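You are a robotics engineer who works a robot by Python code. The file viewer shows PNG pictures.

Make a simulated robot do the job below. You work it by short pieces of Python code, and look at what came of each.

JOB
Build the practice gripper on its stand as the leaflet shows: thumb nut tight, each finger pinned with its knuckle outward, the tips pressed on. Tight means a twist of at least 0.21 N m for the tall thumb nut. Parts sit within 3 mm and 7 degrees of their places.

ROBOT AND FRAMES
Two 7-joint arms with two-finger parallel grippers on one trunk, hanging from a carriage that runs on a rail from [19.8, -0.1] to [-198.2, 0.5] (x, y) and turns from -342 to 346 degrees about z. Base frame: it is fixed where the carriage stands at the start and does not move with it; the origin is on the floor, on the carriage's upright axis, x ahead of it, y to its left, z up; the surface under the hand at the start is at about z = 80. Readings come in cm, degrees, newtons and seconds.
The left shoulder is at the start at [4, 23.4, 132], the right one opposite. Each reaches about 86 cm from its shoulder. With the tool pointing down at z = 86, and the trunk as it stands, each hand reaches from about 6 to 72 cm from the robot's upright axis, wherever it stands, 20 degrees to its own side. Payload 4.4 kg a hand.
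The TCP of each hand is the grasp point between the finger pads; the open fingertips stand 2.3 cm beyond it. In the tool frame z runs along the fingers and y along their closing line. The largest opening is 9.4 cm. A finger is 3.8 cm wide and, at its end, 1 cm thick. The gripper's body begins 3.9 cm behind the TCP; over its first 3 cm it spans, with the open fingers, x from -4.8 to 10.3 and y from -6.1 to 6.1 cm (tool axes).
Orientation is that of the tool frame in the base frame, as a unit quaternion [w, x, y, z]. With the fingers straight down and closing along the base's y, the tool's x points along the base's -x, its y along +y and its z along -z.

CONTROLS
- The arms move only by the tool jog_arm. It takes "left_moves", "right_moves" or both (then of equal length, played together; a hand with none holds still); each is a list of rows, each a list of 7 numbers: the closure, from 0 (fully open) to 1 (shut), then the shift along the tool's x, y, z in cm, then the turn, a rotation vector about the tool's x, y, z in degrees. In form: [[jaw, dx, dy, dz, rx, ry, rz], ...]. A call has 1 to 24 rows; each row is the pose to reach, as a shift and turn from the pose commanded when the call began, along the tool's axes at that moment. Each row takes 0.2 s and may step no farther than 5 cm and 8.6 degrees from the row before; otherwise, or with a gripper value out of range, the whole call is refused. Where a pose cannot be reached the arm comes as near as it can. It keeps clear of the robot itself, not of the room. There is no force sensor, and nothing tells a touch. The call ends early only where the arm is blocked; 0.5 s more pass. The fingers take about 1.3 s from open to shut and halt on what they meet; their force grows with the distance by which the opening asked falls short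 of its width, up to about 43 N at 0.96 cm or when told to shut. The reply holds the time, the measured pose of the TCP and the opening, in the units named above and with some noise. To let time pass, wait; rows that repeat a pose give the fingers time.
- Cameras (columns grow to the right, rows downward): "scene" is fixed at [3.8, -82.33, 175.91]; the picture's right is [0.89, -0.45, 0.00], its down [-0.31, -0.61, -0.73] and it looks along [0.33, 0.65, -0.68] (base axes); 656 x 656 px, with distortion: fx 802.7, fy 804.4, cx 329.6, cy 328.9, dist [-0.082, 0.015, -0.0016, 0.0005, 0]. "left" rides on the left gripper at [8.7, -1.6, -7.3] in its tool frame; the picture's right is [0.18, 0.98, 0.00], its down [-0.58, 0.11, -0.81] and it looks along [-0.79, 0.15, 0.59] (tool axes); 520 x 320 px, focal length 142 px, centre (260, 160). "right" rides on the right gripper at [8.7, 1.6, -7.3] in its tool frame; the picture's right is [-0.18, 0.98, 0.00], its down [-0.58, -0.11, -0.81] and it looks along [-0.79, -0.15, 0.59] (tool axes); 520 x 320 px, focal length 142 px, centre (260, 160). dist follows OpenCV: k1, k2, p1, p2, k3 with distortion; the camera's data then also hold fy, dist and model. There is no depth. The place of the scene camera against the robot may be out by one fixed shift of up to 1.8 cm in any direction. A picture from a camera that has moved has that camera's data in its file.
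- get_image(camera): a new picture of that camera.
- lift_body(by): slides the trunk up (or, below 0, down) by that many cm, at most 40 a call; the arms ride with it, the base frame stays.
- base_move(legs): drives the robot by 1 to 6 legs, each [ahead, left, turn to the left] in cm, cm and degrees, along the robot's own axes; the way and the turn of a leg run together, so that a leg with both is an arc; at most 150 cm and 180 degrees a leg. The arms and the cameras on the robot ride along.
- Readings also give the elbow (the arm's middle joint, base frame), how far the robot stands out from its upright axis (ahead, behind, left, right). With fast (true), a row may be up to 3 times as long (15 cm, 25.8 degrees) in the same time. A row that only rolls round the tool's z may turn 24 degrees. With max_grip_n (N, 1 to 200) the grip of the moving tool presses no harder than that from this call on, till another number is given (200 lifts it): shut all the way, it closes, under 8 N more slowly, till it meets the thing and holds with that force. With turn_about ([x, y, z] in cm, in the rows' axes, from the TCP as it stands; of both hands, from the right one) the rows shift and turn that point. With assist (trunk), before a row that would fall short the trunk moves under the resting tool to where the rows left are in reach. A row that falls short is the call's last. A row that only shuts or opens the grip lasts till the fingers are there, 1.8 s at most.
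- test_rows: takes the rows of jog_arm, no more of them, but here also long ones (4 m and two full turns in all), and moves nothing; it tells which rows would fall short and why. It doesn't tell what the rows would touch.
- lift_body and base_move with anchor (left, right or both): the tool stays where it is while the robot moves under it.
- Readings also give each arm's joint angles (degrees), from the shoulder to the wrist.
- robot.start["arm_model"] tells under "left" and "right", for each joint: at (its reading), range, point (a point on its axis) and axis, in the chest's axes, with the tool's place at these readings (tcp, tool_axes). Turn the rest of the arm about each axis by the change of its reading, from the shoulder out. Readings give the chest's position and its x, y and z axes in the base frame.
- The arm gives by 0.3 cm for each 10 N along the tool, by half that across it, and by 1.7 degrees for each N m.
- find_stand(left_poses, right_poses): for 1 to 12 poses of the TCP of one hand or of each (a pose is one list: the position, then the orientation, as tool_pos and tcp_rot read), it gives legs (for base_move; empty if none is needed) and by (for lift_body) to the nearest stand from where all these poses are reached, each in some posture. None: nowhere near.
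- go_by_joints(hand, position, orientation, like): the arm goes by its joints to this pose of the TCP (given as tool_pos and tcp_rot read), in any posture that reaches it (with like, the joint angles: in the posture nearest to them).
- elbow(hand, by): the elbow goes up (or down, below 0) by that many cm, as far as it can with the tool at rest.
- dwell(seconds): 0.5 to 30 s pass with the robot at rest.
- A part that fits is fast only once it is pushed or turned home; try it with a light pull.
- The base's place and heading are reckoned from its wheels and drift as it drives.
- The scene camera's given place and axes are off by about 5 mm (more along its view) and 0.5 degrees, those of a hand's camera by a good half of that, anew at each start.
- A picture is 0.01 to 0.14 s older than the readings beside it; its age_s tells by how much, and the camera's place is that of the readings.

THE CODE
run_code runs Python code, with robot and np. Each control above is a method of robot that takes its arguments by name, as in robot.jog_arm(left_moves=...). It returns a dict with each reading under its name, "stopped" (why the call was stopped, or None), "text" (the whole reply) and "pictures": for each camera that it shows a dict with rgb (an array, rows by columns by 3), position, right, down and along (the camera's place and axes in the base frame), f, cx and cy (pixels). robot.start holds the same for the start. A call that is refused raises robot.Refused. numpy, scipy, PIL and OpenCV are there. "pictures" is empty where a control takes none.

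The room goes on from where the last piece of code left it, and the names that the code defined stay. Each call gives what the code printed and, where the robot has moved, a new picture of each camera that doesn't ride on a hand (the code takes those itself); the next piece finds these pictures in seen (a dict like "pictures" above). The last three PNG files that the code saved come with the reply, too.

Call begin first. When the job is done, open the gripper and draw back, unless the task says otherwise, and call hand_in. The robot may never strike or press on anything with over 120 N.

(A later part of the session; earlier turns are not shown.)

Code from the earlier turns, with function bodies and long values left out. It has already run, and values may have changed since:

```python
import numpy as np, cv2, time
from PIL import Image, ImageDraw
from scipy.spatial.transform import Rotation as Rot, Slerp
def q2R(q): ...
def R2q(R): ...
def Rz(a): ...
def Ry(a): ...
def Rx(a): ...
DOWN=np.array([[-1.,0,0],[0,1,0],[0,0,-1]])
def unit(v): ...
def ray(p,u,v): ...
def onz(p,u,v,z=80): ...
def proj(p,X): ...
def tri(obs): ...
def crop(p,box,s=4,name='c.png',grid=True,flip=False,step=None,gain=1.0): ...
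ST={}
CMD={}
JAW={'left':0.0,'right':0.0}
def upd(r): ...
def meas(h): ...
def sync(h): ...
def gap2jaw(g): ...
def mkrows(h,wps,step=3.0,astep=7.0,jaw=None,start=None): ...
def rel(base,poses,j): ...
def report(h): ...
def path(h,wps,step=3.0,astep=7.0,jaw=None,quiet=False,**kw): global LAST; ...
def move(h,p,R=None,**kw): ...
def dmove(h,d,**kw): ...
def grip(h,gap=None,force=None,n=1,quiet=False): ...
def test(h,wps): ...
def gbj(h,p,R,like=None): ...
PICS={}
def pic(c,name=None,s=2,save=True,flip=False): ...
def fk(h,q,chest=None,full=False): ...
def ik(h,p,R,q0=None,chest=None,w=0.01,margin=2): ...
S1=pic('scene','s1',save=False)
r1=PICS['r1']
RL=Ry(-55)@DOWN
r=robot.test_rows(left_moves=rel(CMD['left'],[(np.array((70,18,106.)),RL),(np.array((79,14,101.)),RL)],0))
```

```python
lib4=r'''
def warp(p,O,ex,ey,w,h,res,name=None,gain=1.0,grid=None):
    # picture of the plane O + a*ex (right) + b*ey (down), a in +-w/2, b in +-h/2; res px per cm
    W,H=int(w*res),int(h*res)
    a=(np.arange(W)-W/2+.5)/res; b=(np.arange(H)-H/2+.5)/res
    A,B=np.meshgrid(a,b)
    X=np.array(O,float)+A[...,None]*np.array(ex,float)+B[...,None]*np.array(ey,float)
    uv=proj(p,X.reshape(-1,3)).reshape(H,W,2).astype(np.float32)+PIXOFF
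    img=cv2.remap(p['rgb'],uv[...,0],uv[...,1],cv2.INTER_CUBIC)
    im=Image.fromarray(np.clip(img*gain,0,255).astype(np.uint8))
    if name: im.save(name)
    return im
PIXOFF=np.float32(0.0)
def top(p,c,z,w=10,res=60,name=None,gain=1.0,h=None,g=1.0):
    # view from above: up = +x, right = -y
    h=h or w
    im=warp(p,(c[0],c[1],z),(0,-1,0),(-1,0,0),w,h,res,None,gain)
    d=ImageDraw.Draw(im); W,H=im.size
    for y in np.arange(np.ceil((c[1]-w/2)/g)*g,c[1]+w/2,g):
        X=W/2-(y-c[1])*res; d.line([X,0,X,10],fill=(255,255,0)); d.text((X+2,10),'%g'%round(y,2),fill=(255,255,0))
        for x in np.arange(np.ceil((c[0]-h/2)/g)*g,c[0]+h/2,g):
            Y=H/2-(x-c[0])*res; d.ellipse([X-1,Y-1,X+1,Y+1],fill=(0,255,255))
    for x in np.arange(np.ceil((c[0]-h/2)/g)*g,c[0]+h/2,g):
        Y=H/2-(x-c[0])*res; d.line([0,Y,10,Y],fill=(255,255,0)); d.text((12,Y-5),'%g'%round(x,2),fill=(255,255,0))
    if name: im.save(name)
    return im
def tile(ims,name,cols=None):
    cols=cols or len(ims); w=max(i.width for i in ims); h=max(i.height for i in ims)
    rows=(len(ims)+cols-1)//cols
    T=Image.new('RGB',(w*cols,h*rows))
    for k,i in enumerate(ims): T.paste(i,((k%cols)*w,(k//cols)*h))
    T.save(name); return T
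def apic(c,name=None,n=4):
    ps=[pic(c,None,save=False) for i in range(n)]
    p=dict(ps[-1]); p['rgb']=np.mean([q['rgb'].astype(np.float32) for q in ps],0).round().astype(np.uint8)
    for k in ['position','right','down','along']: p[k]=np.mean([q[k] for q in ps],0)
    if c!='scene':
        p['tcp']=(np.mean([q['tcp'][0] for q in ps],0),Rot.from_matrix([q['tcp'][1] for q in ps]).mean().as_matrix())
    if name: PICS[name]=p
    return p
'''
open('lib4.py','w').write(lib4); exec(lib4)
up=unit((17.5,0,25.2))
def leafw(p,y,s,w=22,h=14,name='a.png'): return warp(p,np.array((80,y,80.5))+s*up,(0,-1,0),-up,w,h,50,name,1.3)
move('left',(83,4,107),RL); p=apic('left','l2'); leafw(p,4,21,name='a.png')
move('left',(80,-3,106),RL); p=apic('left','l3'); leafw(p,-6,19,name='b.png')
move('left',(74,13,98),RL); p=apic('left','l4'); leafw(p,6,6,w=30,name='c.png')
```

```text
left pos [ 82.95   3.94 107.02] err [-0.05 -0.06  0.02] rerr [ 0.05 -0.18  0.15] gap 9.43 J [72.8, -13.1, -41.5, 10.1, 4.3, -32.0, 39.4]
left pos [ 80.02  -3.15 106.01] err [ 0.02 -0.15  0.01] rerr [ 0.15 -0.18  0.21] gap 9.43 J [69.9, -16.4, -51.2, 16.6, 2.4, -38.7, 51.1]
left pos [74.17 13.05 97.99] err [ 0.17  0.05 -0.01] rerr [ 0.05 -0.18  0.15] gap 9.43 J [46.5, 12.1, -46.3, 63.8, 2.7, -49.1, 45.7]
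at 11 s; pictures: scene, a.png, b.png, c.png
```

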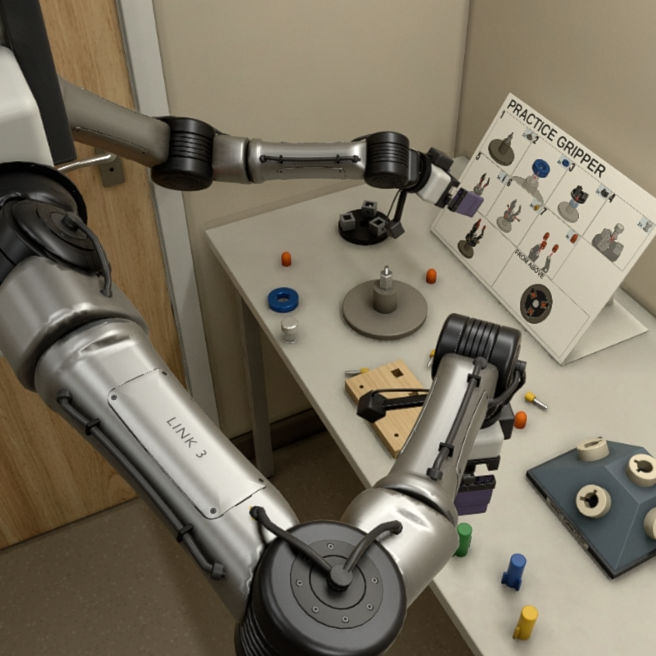

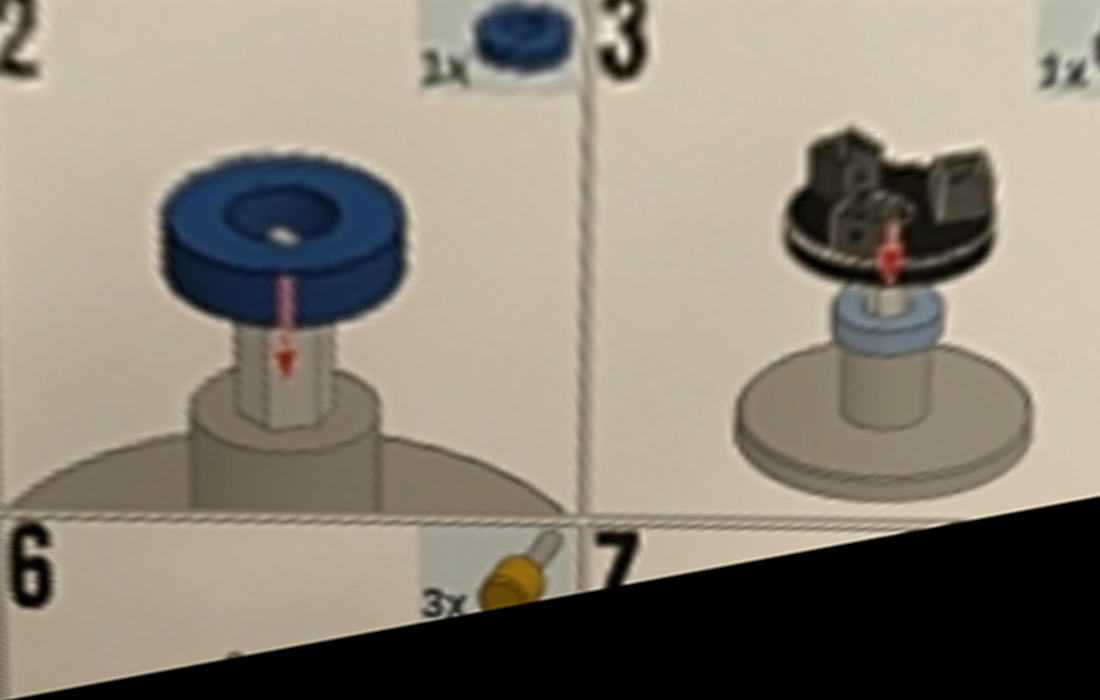

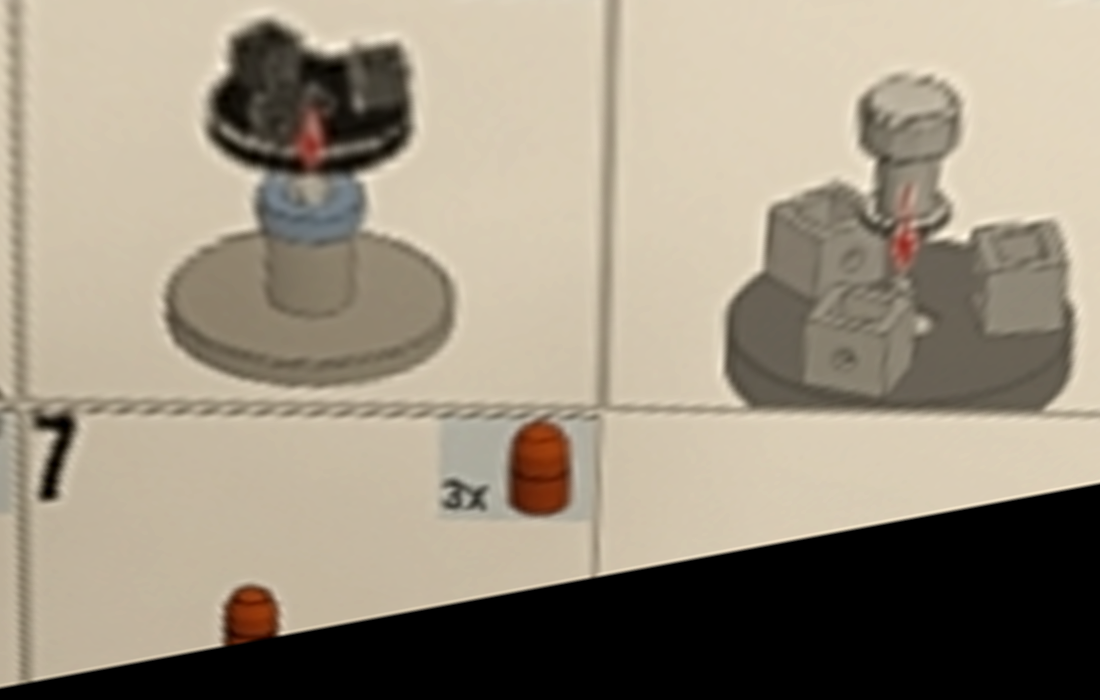

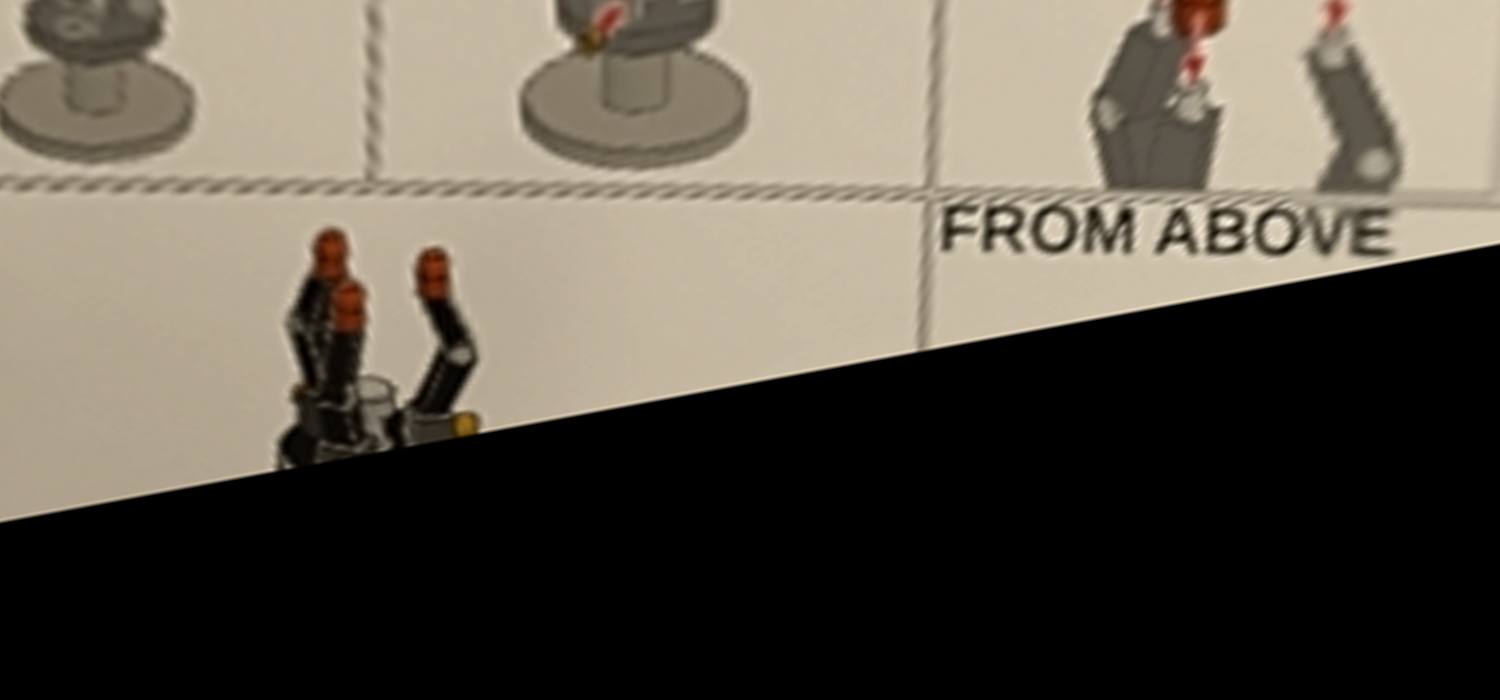

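```python
R2=Ry(-20)@DOWN
move('left',(75,12,96),R2); p=apic('left','l5'); leafw(p,12,9,w=22,h=18,name='a.png')
move('left',(75,-1,96),R2); p=apic('left','l6'); leafw(p,-3,9,w=22,h=18,name='b.png')
```

```text
left pos [75.14 12.08 95.96] err [ 0.14  0.08 -0.04] rerr [-0.34 -0.28 -0.06] gap 9.43 J [64.0, -1.4, -44.0, 24.9, 31.7, -63.8, 20.3]
left pos [74.89  8.66 96.08] err [-0.11  9.66  0.08] rerr [ 0.   -0.28  0.  ] gap 9.43 J [66.7, -6.9, -44.0, 16.4, 30.8, -60.4, 20.8]
at 13 s; pictures: scene, a.png, b.png
```

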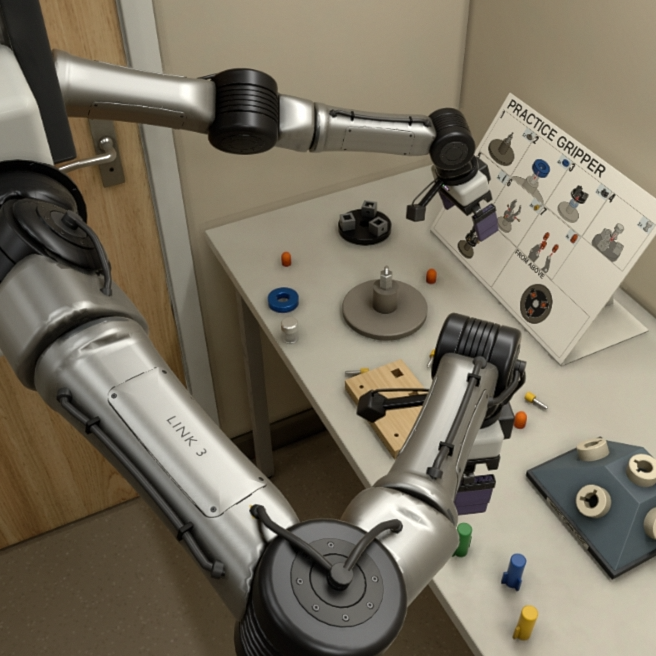

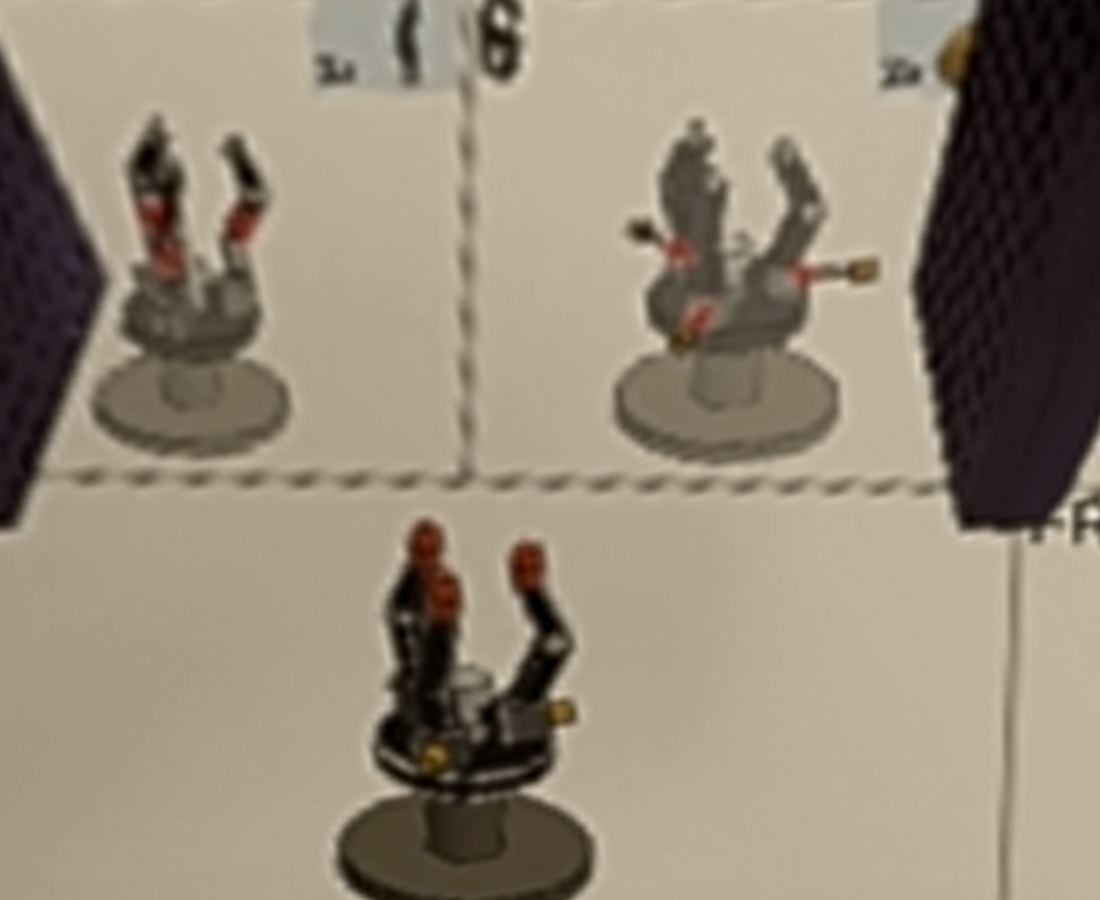

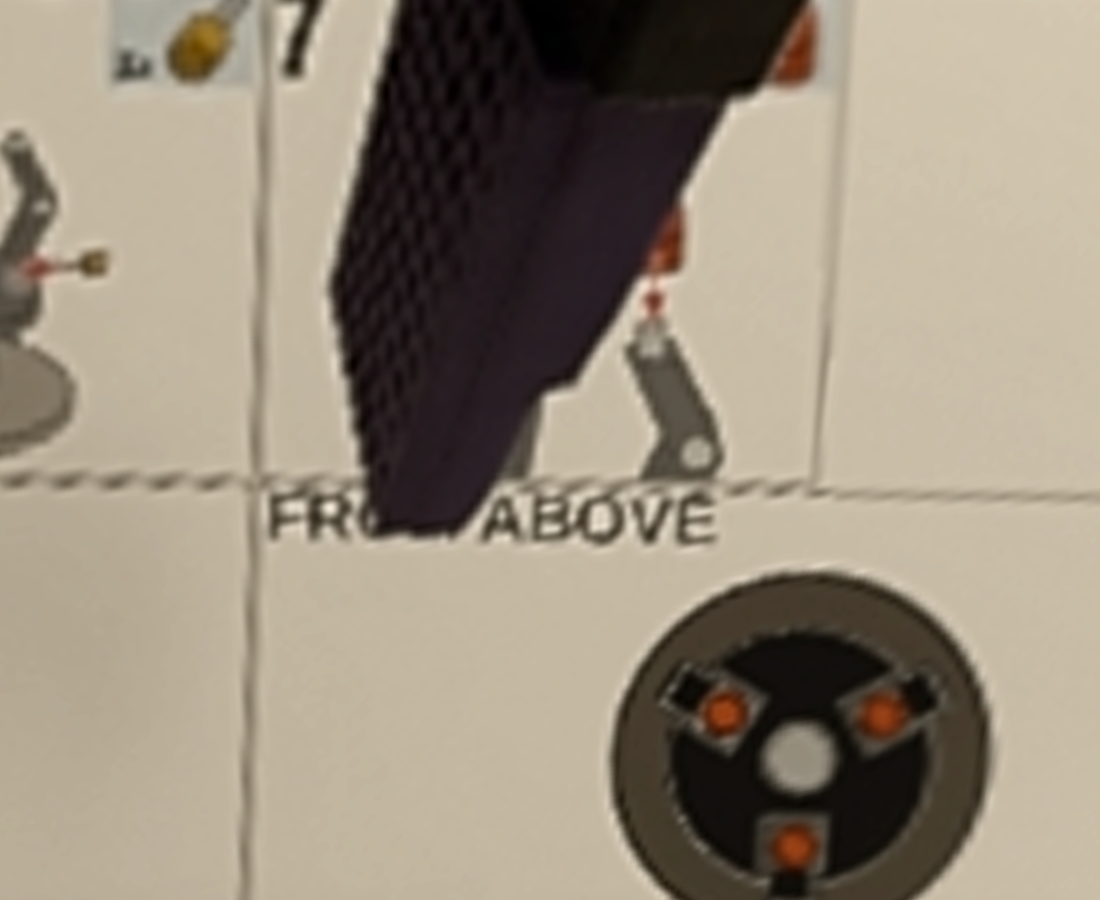

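```python
print(LAST['text'])
sync('left')
lib5=r'''
def path(h,wps,step=3.0,astep=7.0,jaw=None,quiet=False,**kw):
    global LAST
    if jaw is not None: JAW[h]=jaw
    poses=mkrows(h,wps,step,astep)
    ok=True
    while poses:
        ch,poses=poses[:24],poses[24:]
        r=upd(robot.jog_arm(**{h+'_moves':rel(CMD[h],ch,JAW[h])},**kw)); LAST=r
        CMD[h]=ch[-1]
        head=r['text'].split('clock')[0]
        if r['stopped'] or 'short' in head or np.linalg.norm(meas(h)[0]-CMD[h][0])>1.5:
            print('STOPPED',r['stopped'],head); report(h); sync(h); raise RuntimeError('move not completed')
    if not quiet: report(h)
    return ok
'''
open('lib5.py','w').write(lib5); exec(lib5)
move('left',(65,15,100),DOWN)
p=apic('left','l7'); crop(p,(0,0,520,200),3,'a.png',flip=True,gain=1.2)
print(LAST['text'])
```

```text
clock: 13.1
left_tool_pos: [74.89, 8.66, 96.08]
left_tcp_rot: [0.176, 0.0, 0.984, 0.0]
left_finger_gap: 9.43
left_joint angles: [66.7, -6.9, -44.0, 16.4, 30.8, -60.4, 20.8]
left_elbow: [38.7, 16.54, 119.63]
left hand out of reach, approached as far as the arm can: row 2 (row 2: the arm is stretched; short by 1.8 cm and 0.0 degrees)
right_tool_pos: [40.0, -39.91, 103.85]
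right_tcp_rot: [-0.002, 0.175, 0.985, 0.001]
right_finger_gap: 9.38
right_joint angles: [44.4, 75.1, -58.4, 118.4, 74.6, -83.9, 61.2]
right_elbow: [13.78, -58.89, 124.47]
left joints allow a turn about the tool's z of: [190.0, -150.0]
trunk travel left (down, up): [-45.7, 31.3]
robot x, y, heading: [0.14, 0.16, -0.1]
stands out: [77.9, 9.4, 29.8, 66.5]
chest position: [0.03, -0.02, 132.05]
chest axes: [[1.0, 0.0001, 0.0], [-0.0001, 1.0, 0.0002], [0.0, -0.0002, 1.0]]
left pos [ 64.71  14.76 100.06] err [-0.29 -0.24  0.06] rerr [ 0.11  0.11 -0.11] gap 9.43 J [54.5, 11.7, -42.1, 61.7, 40.3, -101.2, 29.3]
clock: 14.5
left_tool_pos: [64.71, 14.76, 100.06]
left_tcp_rot: [-0.001, 0.001, 1.0, 0.001]
left_finger_gap: 9.43
left_joint angles: [54.5, 11.7, -42.1, 61.7, 40.3, -101.2, 29.3]
left_elbow: [35.53, 29.15, 112.53]
right_tool_pos: [40.01, -39.95, 103.87]
right_tcp_rot: [-0.002, 0.175, 0.985, 0.001]
right_finger_gap: 9.38
right_joint angles: [44.5, 75.1, -58.4, 118.4, 74.6, -83.9, 61.1]
right_elbow: [13.73, -59.05, 124.03]
left joints allow a turn about the tool's z of: [210.0, -180.0]
trunk travel left (down, up): [-45.7, 31.3]
robot x, y, heading: [0.14, 0.16, -0.1]
stands out: [70.0, 9.4, 37.3, 66.6]
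chest position: [0.04, -0.04, 132.03]
chest axes: [[1.0, 0.0, 0.0], [0.0, 1.0, 0.0], [0.0, 0.0, 1.0]]
at 14 s; pictures: scene, a.png
```

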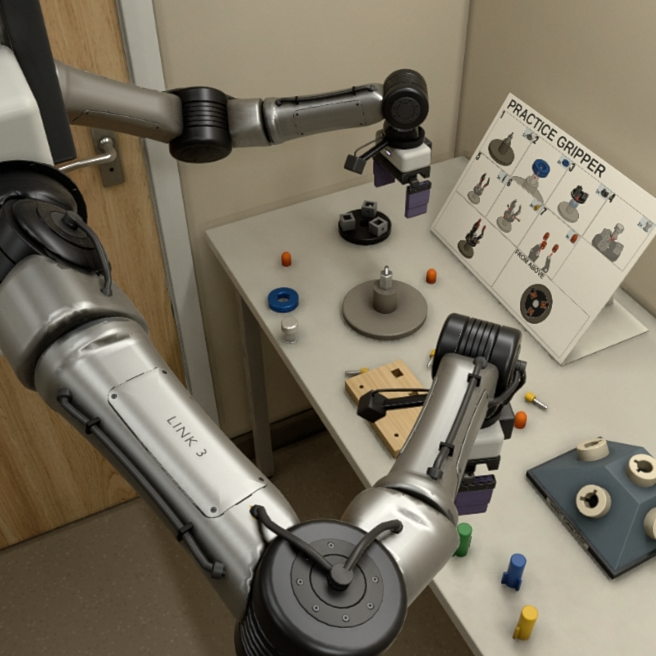

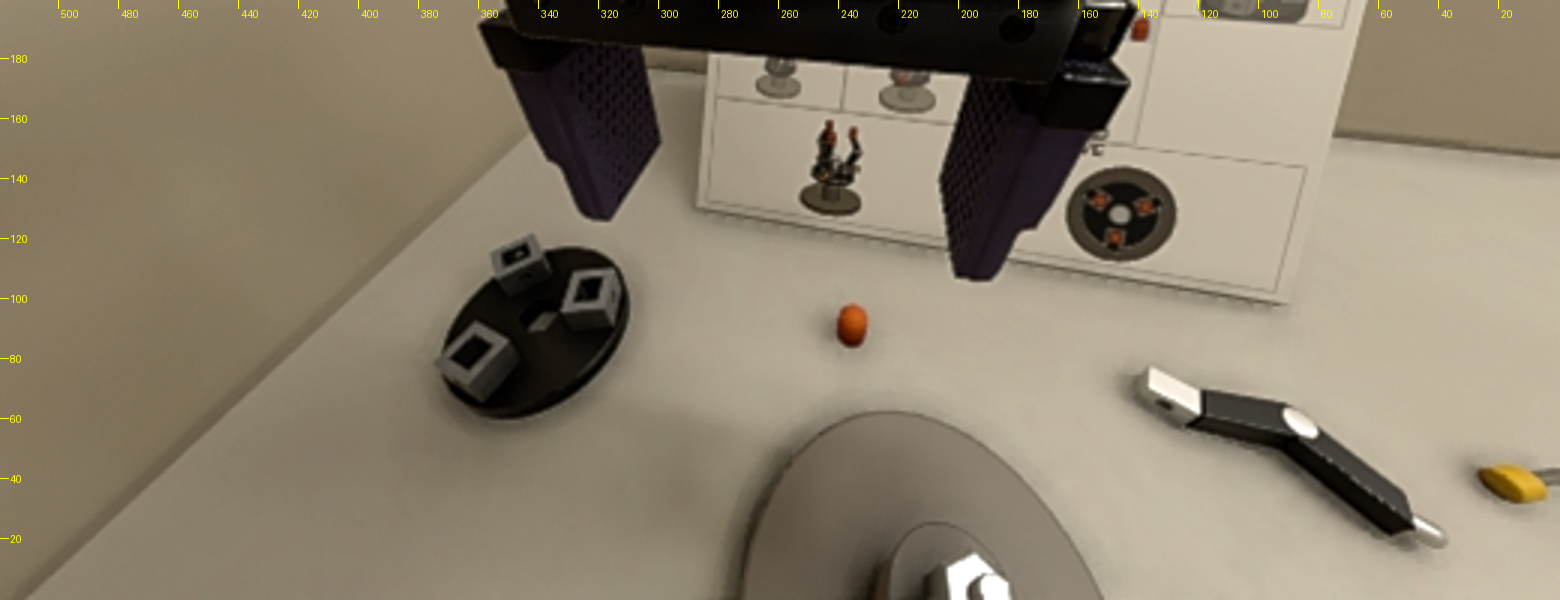

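```python
lib6=r'''
def ameas(h,n=4):
    P=[];Q=[]
    for i in range(n):
        upd(robot.get_image(camera=h)); p,R=meas(h); P.append(p);Q.append(R)
    return np.mean(P,0),Rot.from_matrix(Q).mean().as_matrix()
def rebase(h): CMD[h]=ameas(h)
def path(h,wps,step=3.0,astep=7.0,jaw=None,quiet=False,**kw):
    global LAST
    if jaw is not None: JAW[h]=jaw
    poses=mkrows(h,wps,step,astep)
    while poses:
        ch,poses=poses[:24],poses[24:]
        r=upd(robot.jog_arm(**{h+'_moves':rel(CMD[h],ch,JAW[h])},**kw)); LAST=r
        CMD[h]=ch[-1]
        odd=[l for l in r['text'].split('\n') if not any(l.startswith(k) for k in ('clock','left_','right_','trunk travel','robot x','stands out','chest','left joints allow','right joints allow'))]
        if odd: print(odd)
        if r['stopped'] or 'short' in r['text']:
            print('STOPPED',r['stopped']); report(h); sync(h); raise RuntimeError('move not completed')
    if not quiet: report(h)
    return True
'''
open('lib6.py','w').write(lib6); exec(lib6)
t=time.time()
for i in range(6):
    r=robot.get_image(camera='left'); print(r['clock'],r['left_tool_pos'],r['left_tcp_rot'],r['left_finger_gap'],r['pictures']['left']['position'],r['pictures']['left']['along'].round(4).tolist())
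print(time.time()-t)
rebase('left')
move('left',(60,12,98),DOWN)
p=apic('left','l8'); crop(p,(100,0,400,160),5,'a.png',flip=True,gain=1.2)
move('left',(47,16,92),DOWN)
p=apic('left','l9'); crop(p,(100,0,400,160),5,'b.png',flip=True,gain=1.2)
```

```text
Traceback (most recent call last):
  File "code11", line 27, in <module>
    r=robot.get_image(camera='left'); print(r['clock'],r['left_tool_pos'],r['left_tcp_rot'],r['left_finger_gap'],r['pictures']['left']['position'],r['pictures']['left']['along'].round(4).tolist())
                                            ~^^^^^^^^^
KeyError: 'clock'
at 14 s; pictures: none, as the robot has not moved
```

```python
print(r.keys())
for i in range(4):
    r=robot.get_image(camera='left'); p=r['pictures']['left']; print(p['position'].tolist(),p['along'].round(4).tolist(),p['right'].round(4).tolist())
t=time.time()
for i in range(6):
    r=robot.dwell(seconds=0.5); print(r['clock'],r['left_tool_pos'],r['left_tcp_rot'],r['left_finger_gap'],r['left_joint angles'],r['chest position'])
print(time.time()-t)
r=robot.get_image(camera='left'); p=r['pictures']['left']; print(p['position'].tolist(),p['along'].round(4).tolist(),p['right'].round(4).tolist())
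import os; print(os.listdir('.'))
```

```text
dict_keys(['stopped', 'text', 'taken', 'pictures'])
[55.94, 13.05, 107.32] [0.7923, 0.1479, -0.592] [-0.1828, 0.9832, 0.001]
[55.94, 13.05, 107.32] [0.7923, 0.1479, -0.592] [-0.1828, 0.9832, 0.001]
[55.94, 13.05, 107.32] [0.7923, 0.1479, -0.592] [-0.1828, 0.9832, 0.001]
[55.94, 13.05, 107.32] [0.7923, 0.1479, -0.592] [-0.1828, 0.9832, 0.001]
15.0 [64.72, 14.78, 100.05] [-0.002, 0.001, 1.0, 0.001] 9.43 [54.5, 11.7, -42.1, 61.5, 40.3, -101.2, 29.3] [0.03, -0.04, 132.03]
15.5 [64.72, 14.78, 100.05] [-0.002, 0.001, 1.0, 0.001] 9.43 [54.5, 11.7, -42.1, 61.5, 40.3, -101.2, 29.3] [0.03, -0.04, 132.03]
16.0 [64.72, 14.78, 100.05] [-0.002, 0.001, 1.0, 0.001] 9.43 [54.5, 11.7, -42.1, 61.5, 40.3, -101.2, 29.3] [0.03, -0.04, 132.03]
16.5 [64.72, 14.79, 100.05] [-0.002, 0.001, 1.0, 0.001] 9.43 [54.5, 11.7, -42.1, 61.5, 40.3, -101.2, 29.3] [0.03, -0.04, 132.03]
17.1 [64.72, 14.79, 100.05] [-0.002, 0.001, 1.0, 0.001] 9.43 [54.5, 11.7, -42.1, 61.5, 40.3, -101.2, 29.3] [0.03, -0.04, 132.03]
17.6 [64.72, 14.78, 100.05] [-0.002, 0.001, 1.0, 0.001] 9.43 [54.5, 11.7, -42.1, 61.5, 40.3, -101.2, 29.3] [0.03, -0.04, 132.03]
1.9312975406646729
[55.96, 13.07, 107.33] [0.7912, 0.1485, -0.5933] [-0.1831, 0.9831, 0.002]
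['now.json', '.link', 'r1.png', 'lib3.py', 'leaf.png', '.new', 'a.png', 'lib4.py', '.mark', 'c.png', 'scene.png', '.shown', 'lib6.py', 'lib.py', 'lib2.py', 'printed.txt', 'lib5.py', 'left.png', 'r2.png', 'pics', 'b.png', 'right.png']
at 18 s; pictures: scene
```

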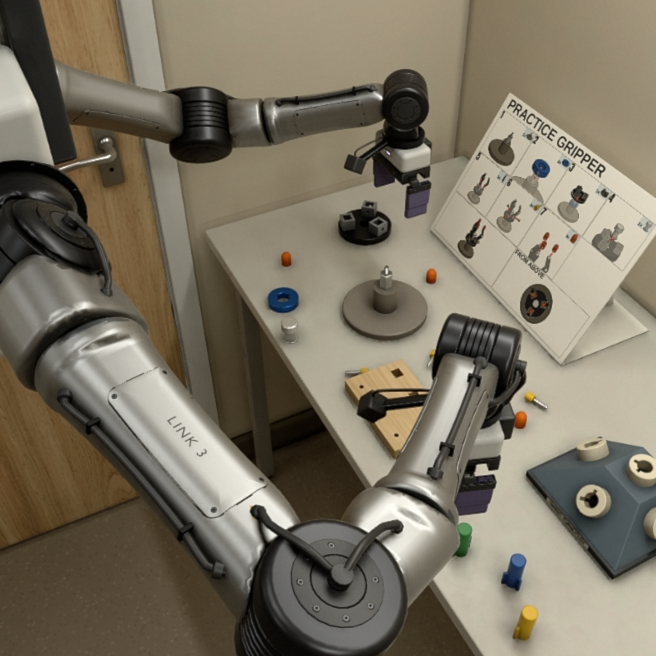

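```python
lib7=r'''
def rest(t=0.5): upd(robot.dwell(seconds=t))
def rebase(h): rest(); CMD[h]=meas(h)
def pic(c,name=None,s=2,save=True,flip=False):
    r=robot.get_image(camera=c)
    p=r['pictures'][c]
    if c!='scene': p['tcp']=meas(c); p['cmd']=CMD[c]; p['gap']=ST[c+'_finger_gap']
    p['cam']=c
    if name: PICS[name]=p
    if save:
        H,W=p['rgb'].shape[:2]
        crop(p,(0,0,W,H),s,(name or c)+'.png',flip=flip,step=20 if c!='scene' else 50)
    return p
CAL={}
def applycal(p):
    c=p['cam']
    if 'raw' not in p: p['raw']={k:p[k] for k in ['position','right','down','along','f','cx','cy']}
    if c in CAL:
        w=p['raw']; x=CAL[c]
        Rg=np.stack([w['right'],w['down'],w['along']],1)
        R=Rg@Rot.from_rotvec(x[3:6],degrees=True).as_matrix()
        p['position']=w['position']+Rg@x[:3]
        p['right'],p['down'],p['along']=R.T
        p['f']=w['f']+x[6]; p['cx']=w['cx']+x[7]; p['cy']=w['cy']+x[8]
    return p
def apic(c,name=None,n=3,wait=True):
    if wait: rest()
    ps=[pic(c,None,save=False) for i in range(n)]
    p=dict(ps[-1]); p['rgb']=np.mean([q['rgb'].astype(np.float32) for q in ps],0).round().astype(np.uint8)
    applycal(p)
    if name: PICS[name]=p
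    return p
'''
open('lib7.py','w').write(lib7); exec(lib7)
rebase('left')
move('left',(58,12,98),DOWN)
p=apic('left','l8'); crop(p,(100,0,400,160),5,'a.png',flip=True,gain=1.2)
move('left',(44,16,92),DOWN)
p=apic('left','l9'); crop(p,(100,0,400,160),5,'b.png',flip=True,gain=1.2)
```

```text
left pos [58.31 12.37 97.86] err [ 0.31  0.37 -0.14] rerr [ 0.23  0.11 -0.11] gap 9.43 J [45.4, 14.0, -42.5, 78.5, 39.0, -105.6, 38.0]
left pos [45.35 15.15 92.54] err [ 1.35 -0.85  0.54] rerr [-0.34 -0.92 -0.57] gap 9.43 J [26.1, 26.1, -42.8, 105.8, 37.5, -105.1, 46.9]
at 22 s; pictures: scene, a.png, b.png
```

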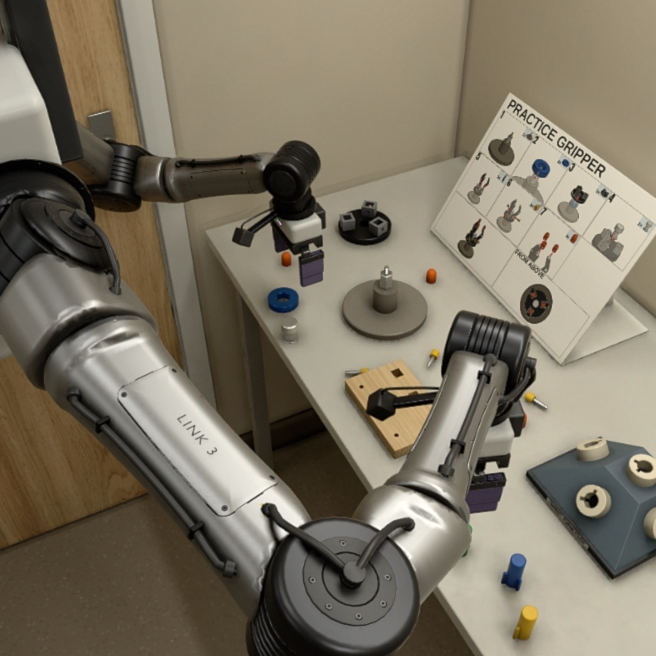

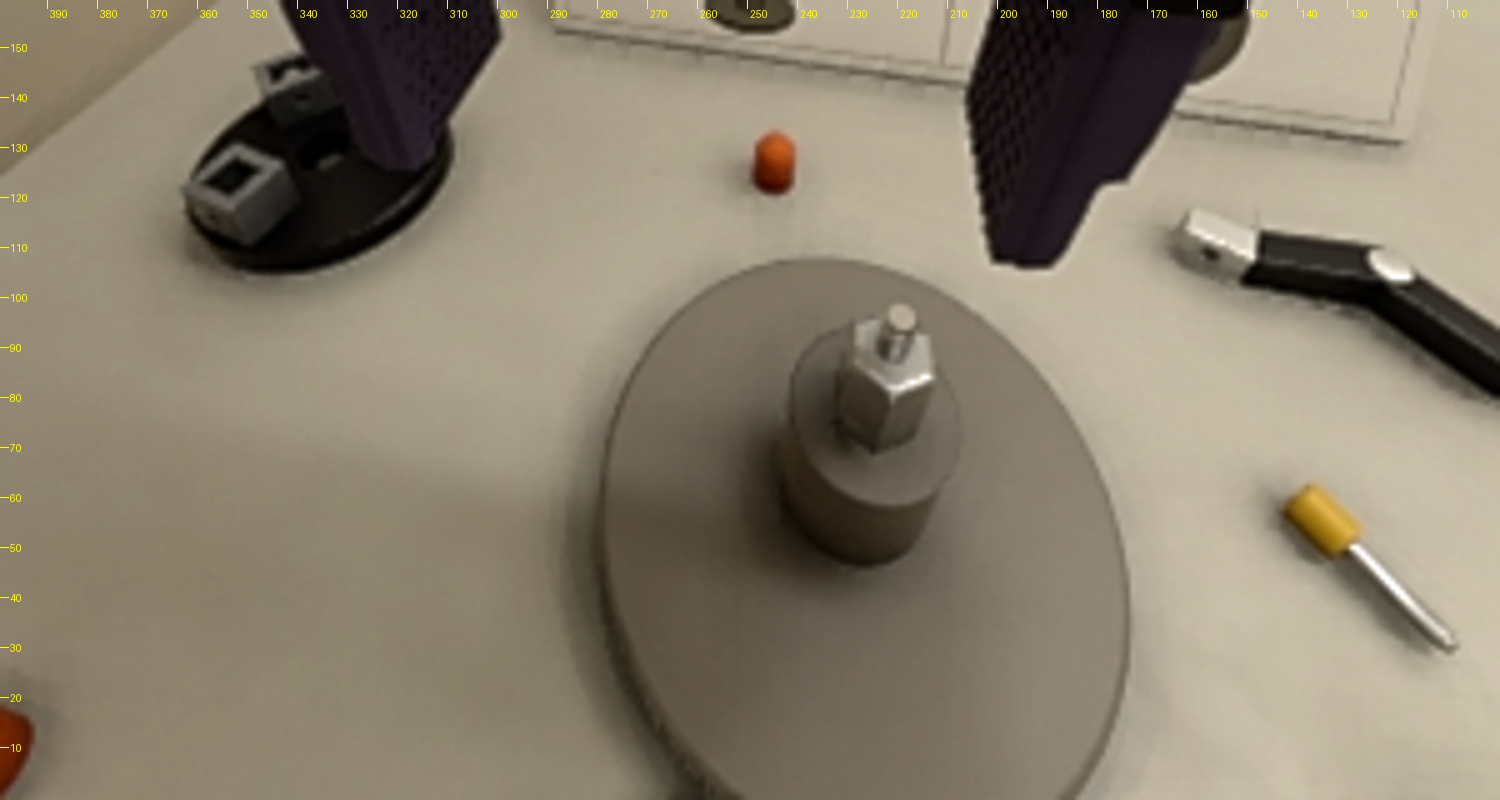

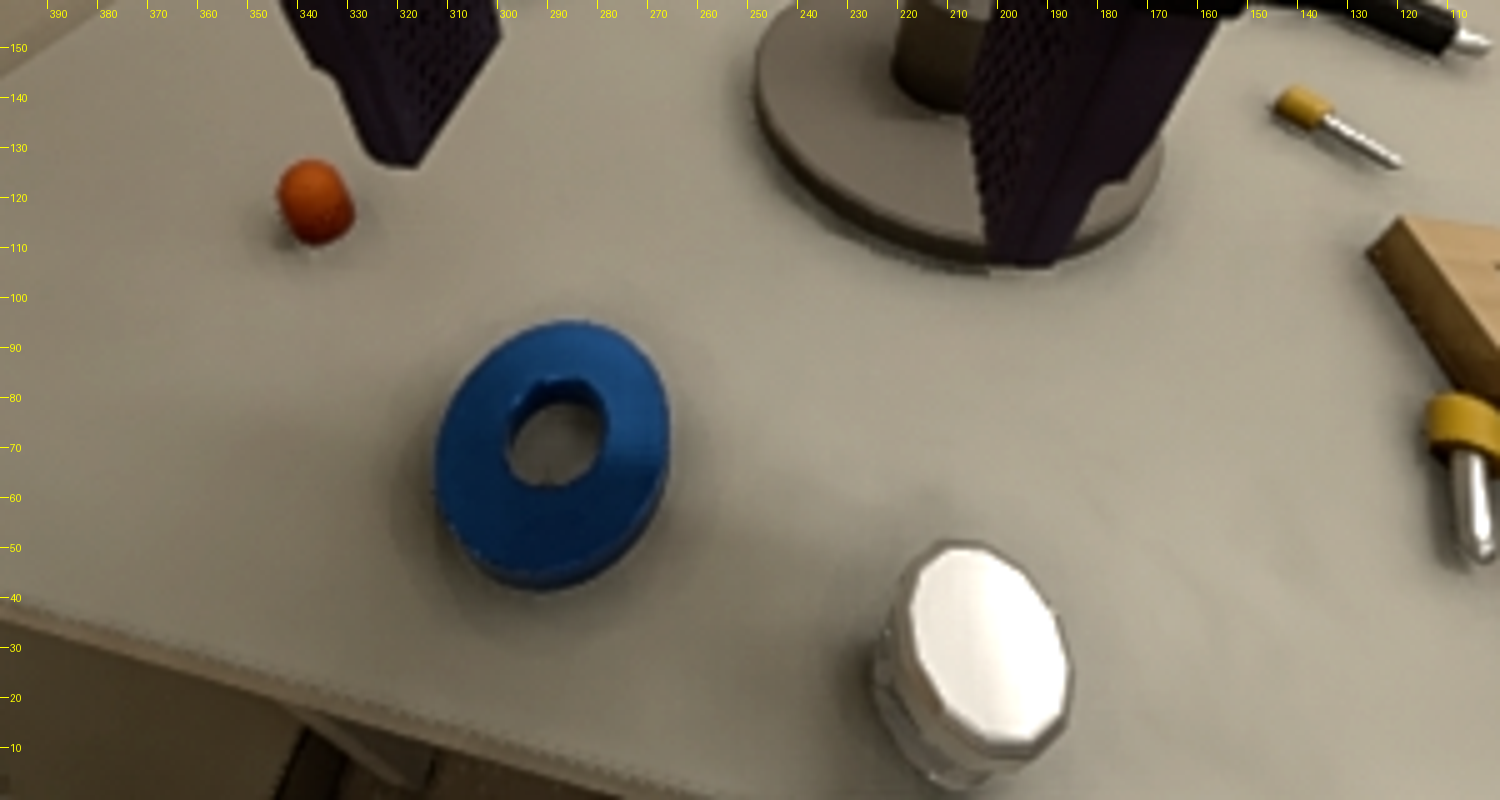

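```python
print(LAST['text'])
print({k:v for k,v in ST.items() if k not in ('arm_model',)})
p=apic('scene','s2',wait=False); crop(p,(0,60,260,300),4,'a.png')
crop(S1,(0,60,260,300),4,'b.png')
for y in (40,42,44,46,48):
    o,d=ray(S1,105,157); print(y,o+d*(y-o[1])/d[1])
print(onz(S1,207,472,0),onz(S1,5,548,0),onz(S1,230,468,0))
```

```text
clock: 21.2
left_tool_pos: [45.35, 15.15, 92.54]
left_tcp_rot: [0.008, 0.005, 1.0, -0.003]
left_finger_gap: 9.43
left_joint angles: [26.1, 26.1, -42.8, 105.8, 37.5, -105.1, 46.9]
left_elbow: [21.15, 38.08, 101.96]
right_tool_pos: [40.71, -40.42, 104.13]
right_tcp_rot: [0.001, 0.176, 0.984, 0.0]
right_finger_gap: 9.38
right_joint angles: [44.4, 75.0, -58.5, 118.4, 74.5, -83.8, 61.1]
right_elbow: [13.57, -59.27, 124.36]
left joints allow a turn about the tool's z of: [240.0, -140.0]
trunk travel left (down, up): [-45.7, 31.3]
robot x, y, heading: [0.17, 0.03, -0.2]
stands out: [50.7, 9.4, 45.5, 66.9]
chest position: [0.65, -0.24, 132.14]
chest axes: [[1.0, -0.0027, 0.0065], [0.0027, 1.0, -0.0037], [-0.0065, 0.0037, 1.0]]
{'stopped': None, 'clock': 21.7, 'left_tool_pos': [45.44, 15.17, 92.52], 'left_tcp_rot': [0.008, 0.004, 1.0, -0.004], 'left_finger_gap': 9.43, 'left_joint angles': [26.1, 26.1, -42.8, 105.7, 37.6, -105.2, 46.9], 'left_elbow': [21.58, 37.7, 101.85], 'right_tool_pos': [40.86, -40.52, 104.37], 'right_tcp_rot': [0.003, 0.174, 0.985, -0.001], 'right_finger_gap': 9.38, 'right_joint angles': [44.4, 75.0, -58.4, 118.4, 74.6, -83.9, 61.1], 'right_elbow': [13.59, -58.88, 124.58], 'trunk travel left (down, up)': [-45.7, 31.3], 'robot x, y, heading': [0.12, 0.03, 0.0], 'stands out': [50.8, 9.4, 45.4, 66.9], 'chest position': [0.67, -0.26, 132.11], 'chest axes': [[1.0, -0.0007, 0.0072], [0.0007, 1.0, -0.0038], [-0.0072, 0.0038, 1.0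]], "right joints allow a turn about the tool's z of": [110.0, -230.0], 'taken': '', "left joints allow a turn about the tool's z of": [240.0, -140.0], 'left hand out of reach, approached as far as the arm can': 'row 2 (row 2: the arm is stretched; short by 1.8 cm and 0.0 degrees)'}
40 [ 23.36  40.   105.19]
42 [ 23.68  42.   104.03]
44 [ 24.    44.   102.88]
46 [ 24.32  46.   101.72]
48 [ 24.64  48.   100.57]
[33.7  49.75  0.  ] [-20.76  50.2   -0.  ] [39.78 48.2   0.  ]
at 22 s; pictures: a.png, b.png
```

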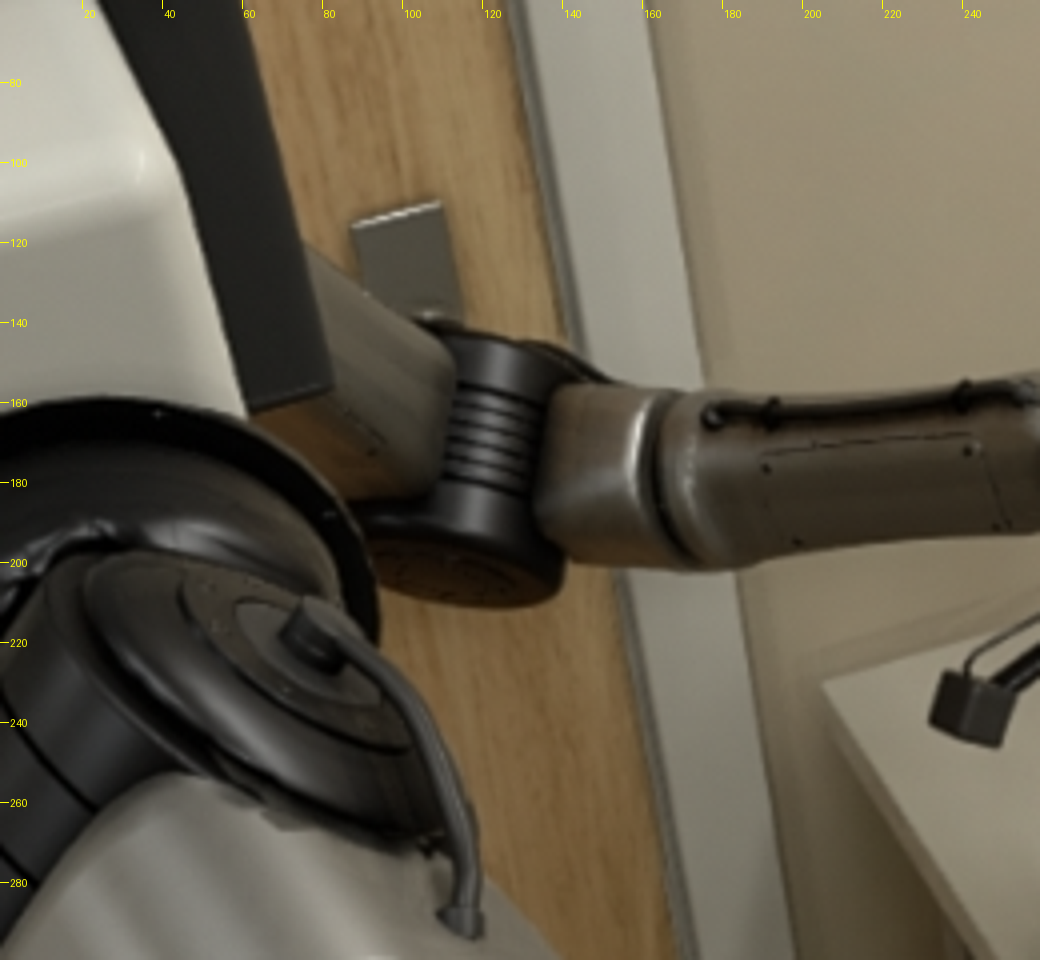

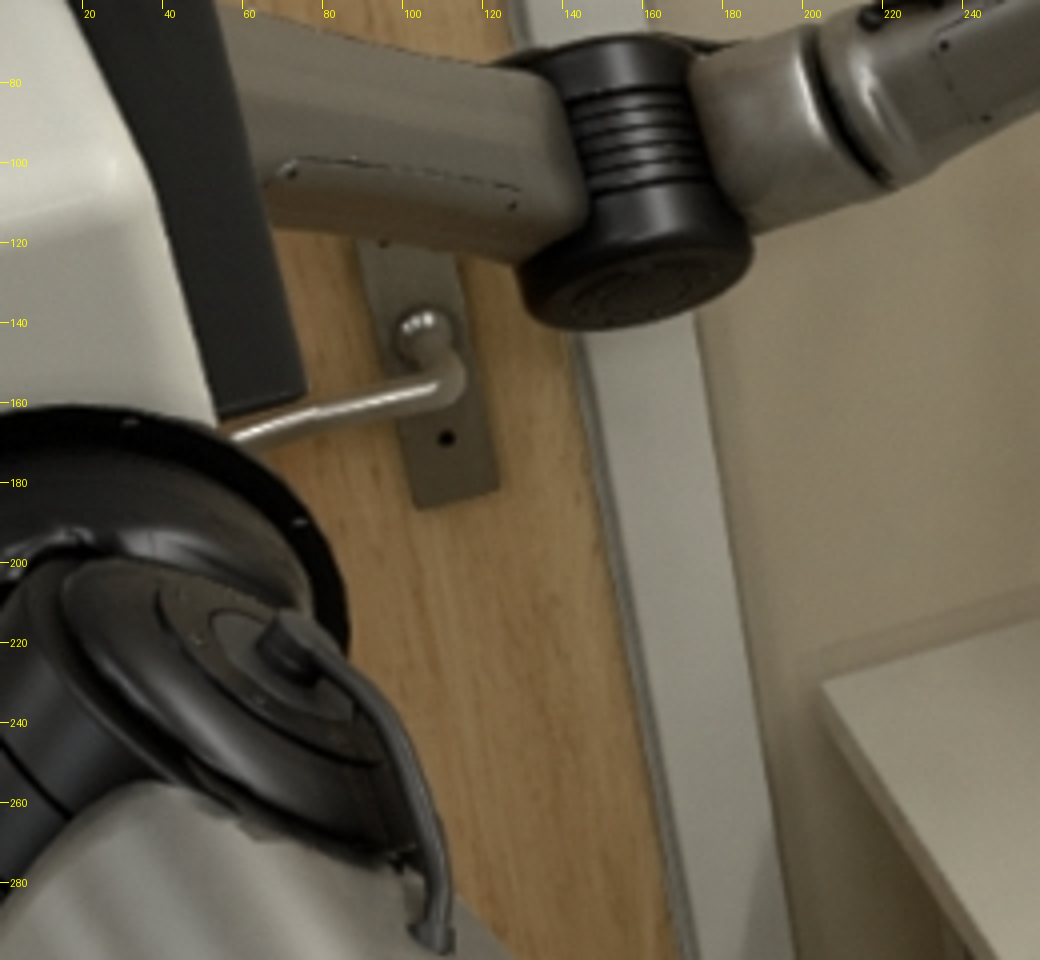

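```python
move('left',(56,12.5,97),DOWN,step=2.5)
rest(); report('left'); report('right')
print(ST['chest position'],ST['chest axes'],ST['left_elbow'],ST['robot x, y, heading'],ST['stands out'])
p=apic('scene','s3',wait=False); crop(p,(0,60,260,300),4,'a.png')
```

```text
left pos [56.24 12.59 96.95] err [ 0.24  0.09 -0.05] rerr [-0.    0.11  0.  ] gap 9.43 J [42.5, 15.6, -42.7, 83.0, 39.0, -106.0, 39.7]
left pos [56.2  12.64 96.93] err [ 0.2   0.14 -0.07] rerr [ 0.11 -0.    0.  ] gap 9.43 J [42.4, 15.7, -42.7, 83.2, 38.9, -105.9, 39.7]
right pos [ 39.97 -39.85 103.86] err [-0.03  0.15 -0.14] rerr [ 0.15  0.21 -0.04] gap 9.38 J [44.5, 75.1, -58.4, 118.5, 74.6, -83.9, 61.1]
[-0.0, -0.01, 132.08] [[1.0, 0.0, 0.0], [0.0, 1.0, 0.0], [0.0, 0.0, 1.0]] [30.53, 31.55, 106.27] [-0.13, 0.15, 0.0] [61.7, 9.4, 39.7, 66.6]
at 24 s; pictures: scene, a.png
```

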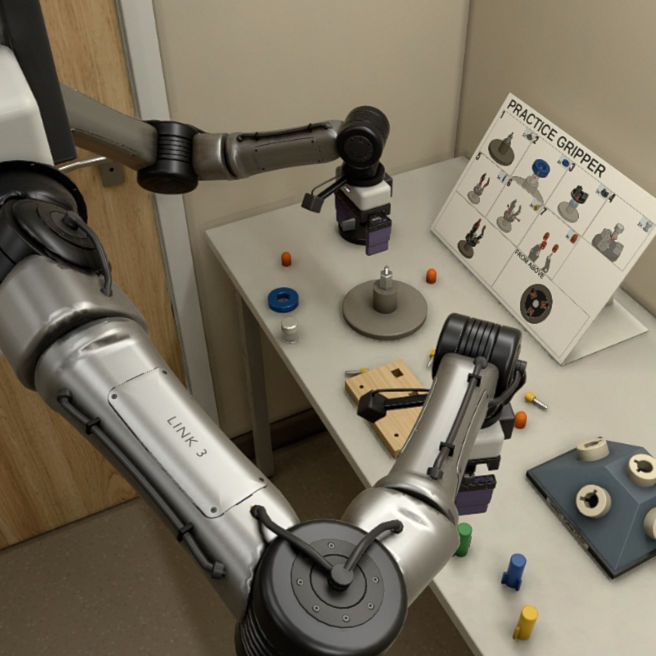

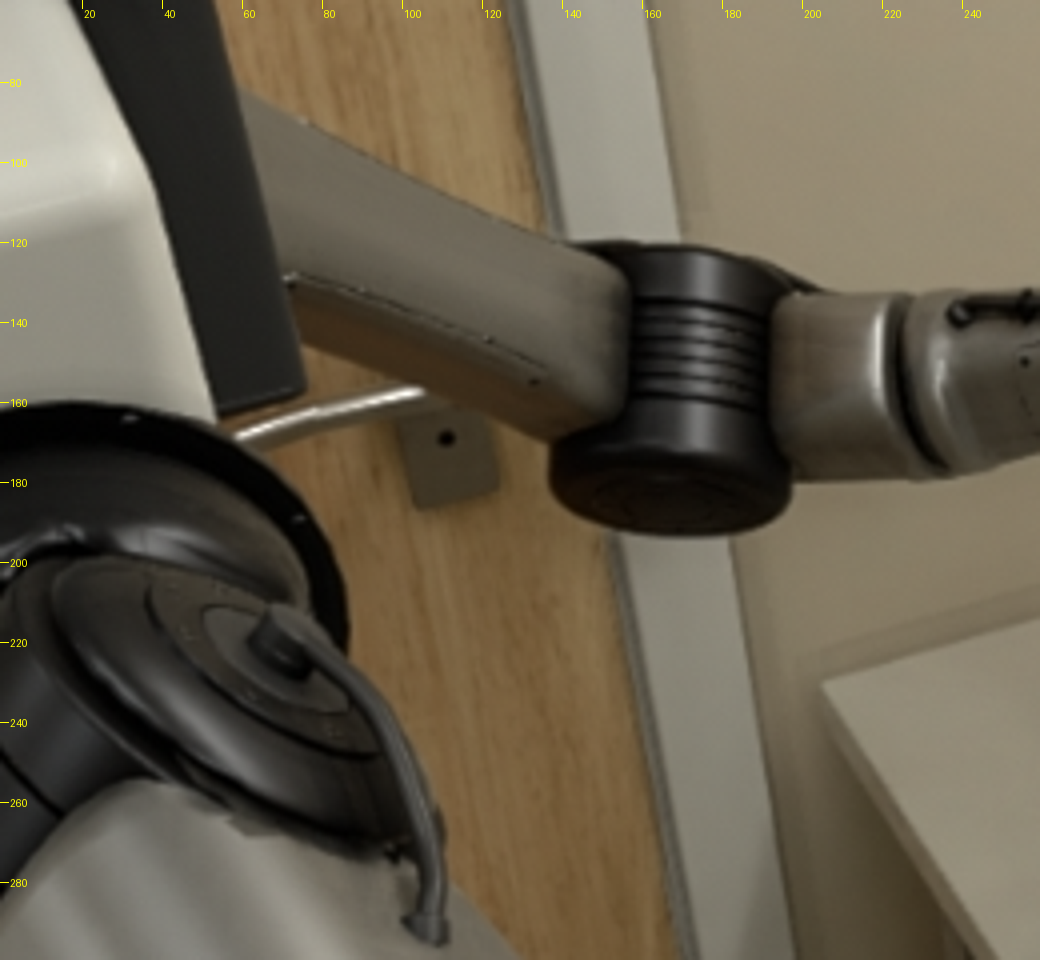

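```python
r=upd(robot.lift_body(by=6)); print(r['stopped'],ST['chest position'])
r=upd(robot.elbow(hand='left',by=-6)); print(r['stopped'],ST['left_elbow'],ST['left_joint angles'])
r=upd(robot.base_move(legs=[[14,0,0]])); print(r['text'])
rebase('left'); rebase('right'); print(CMD)
```

```text
None [0.01, 0.05, 137.99]
None [26.99, 21.91, 108.0] [32.9, -0.7, -17.0, 83.3, 9.7, -115.0, 18.8]
clock: 27.9
left_tool_pos: [70.33, 12.82, 102.92]
left_tcp_rot: [-0.001, 0.0, 1.0, 0.0]
left_finger_gap: 9.43
left_joint angles: [33.0, -0.6, -17.2, 83.3, 9.7, -114.9, 18.9]
left_elbow: [40.88, 22.05, 108.01]
right_tool_pos: [54.14, -39.92, 110.02]
right_tcp_rot: [-0.001, 0.174, 0.985, 0.001]
right_finger_gap: 9.38
right_joint angles: [44.8, 75.2, -58.7, 118.5, 74.7, -83.9, 61.2]
right_elbow: [27.81, -58.84, 130.41]
trunk travel left (down, up): [-51.7, 25.3]
robot x, y, heading: [14.36, -0.2, 0.3]
stands out: [61.3, 9.4, 29.4, 66.6]
chest position: [14.0, -0.03, 137.97]
chest axes: [[1.0, 0.002, 0.0004], [-0.002, 1.0, 0.0], [-0.0004, 0.0, 1.0]]
{'left': (array([ 70.32,  12.83, 102.87]), array([[-1.,  0., -0.],
       [-0.,  1.,  0.],
       [ 0.,  0., -1.]])), 'right': (array([ 54.15, -39.91, 110.  ]), array([[-0.94,  0.34, -0.  ],
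       [ 0.34,  0.94,  0.  ],
       [ 0.  ,  0.  , -1.  ]]))}
at 29 s; pictures: scene
```

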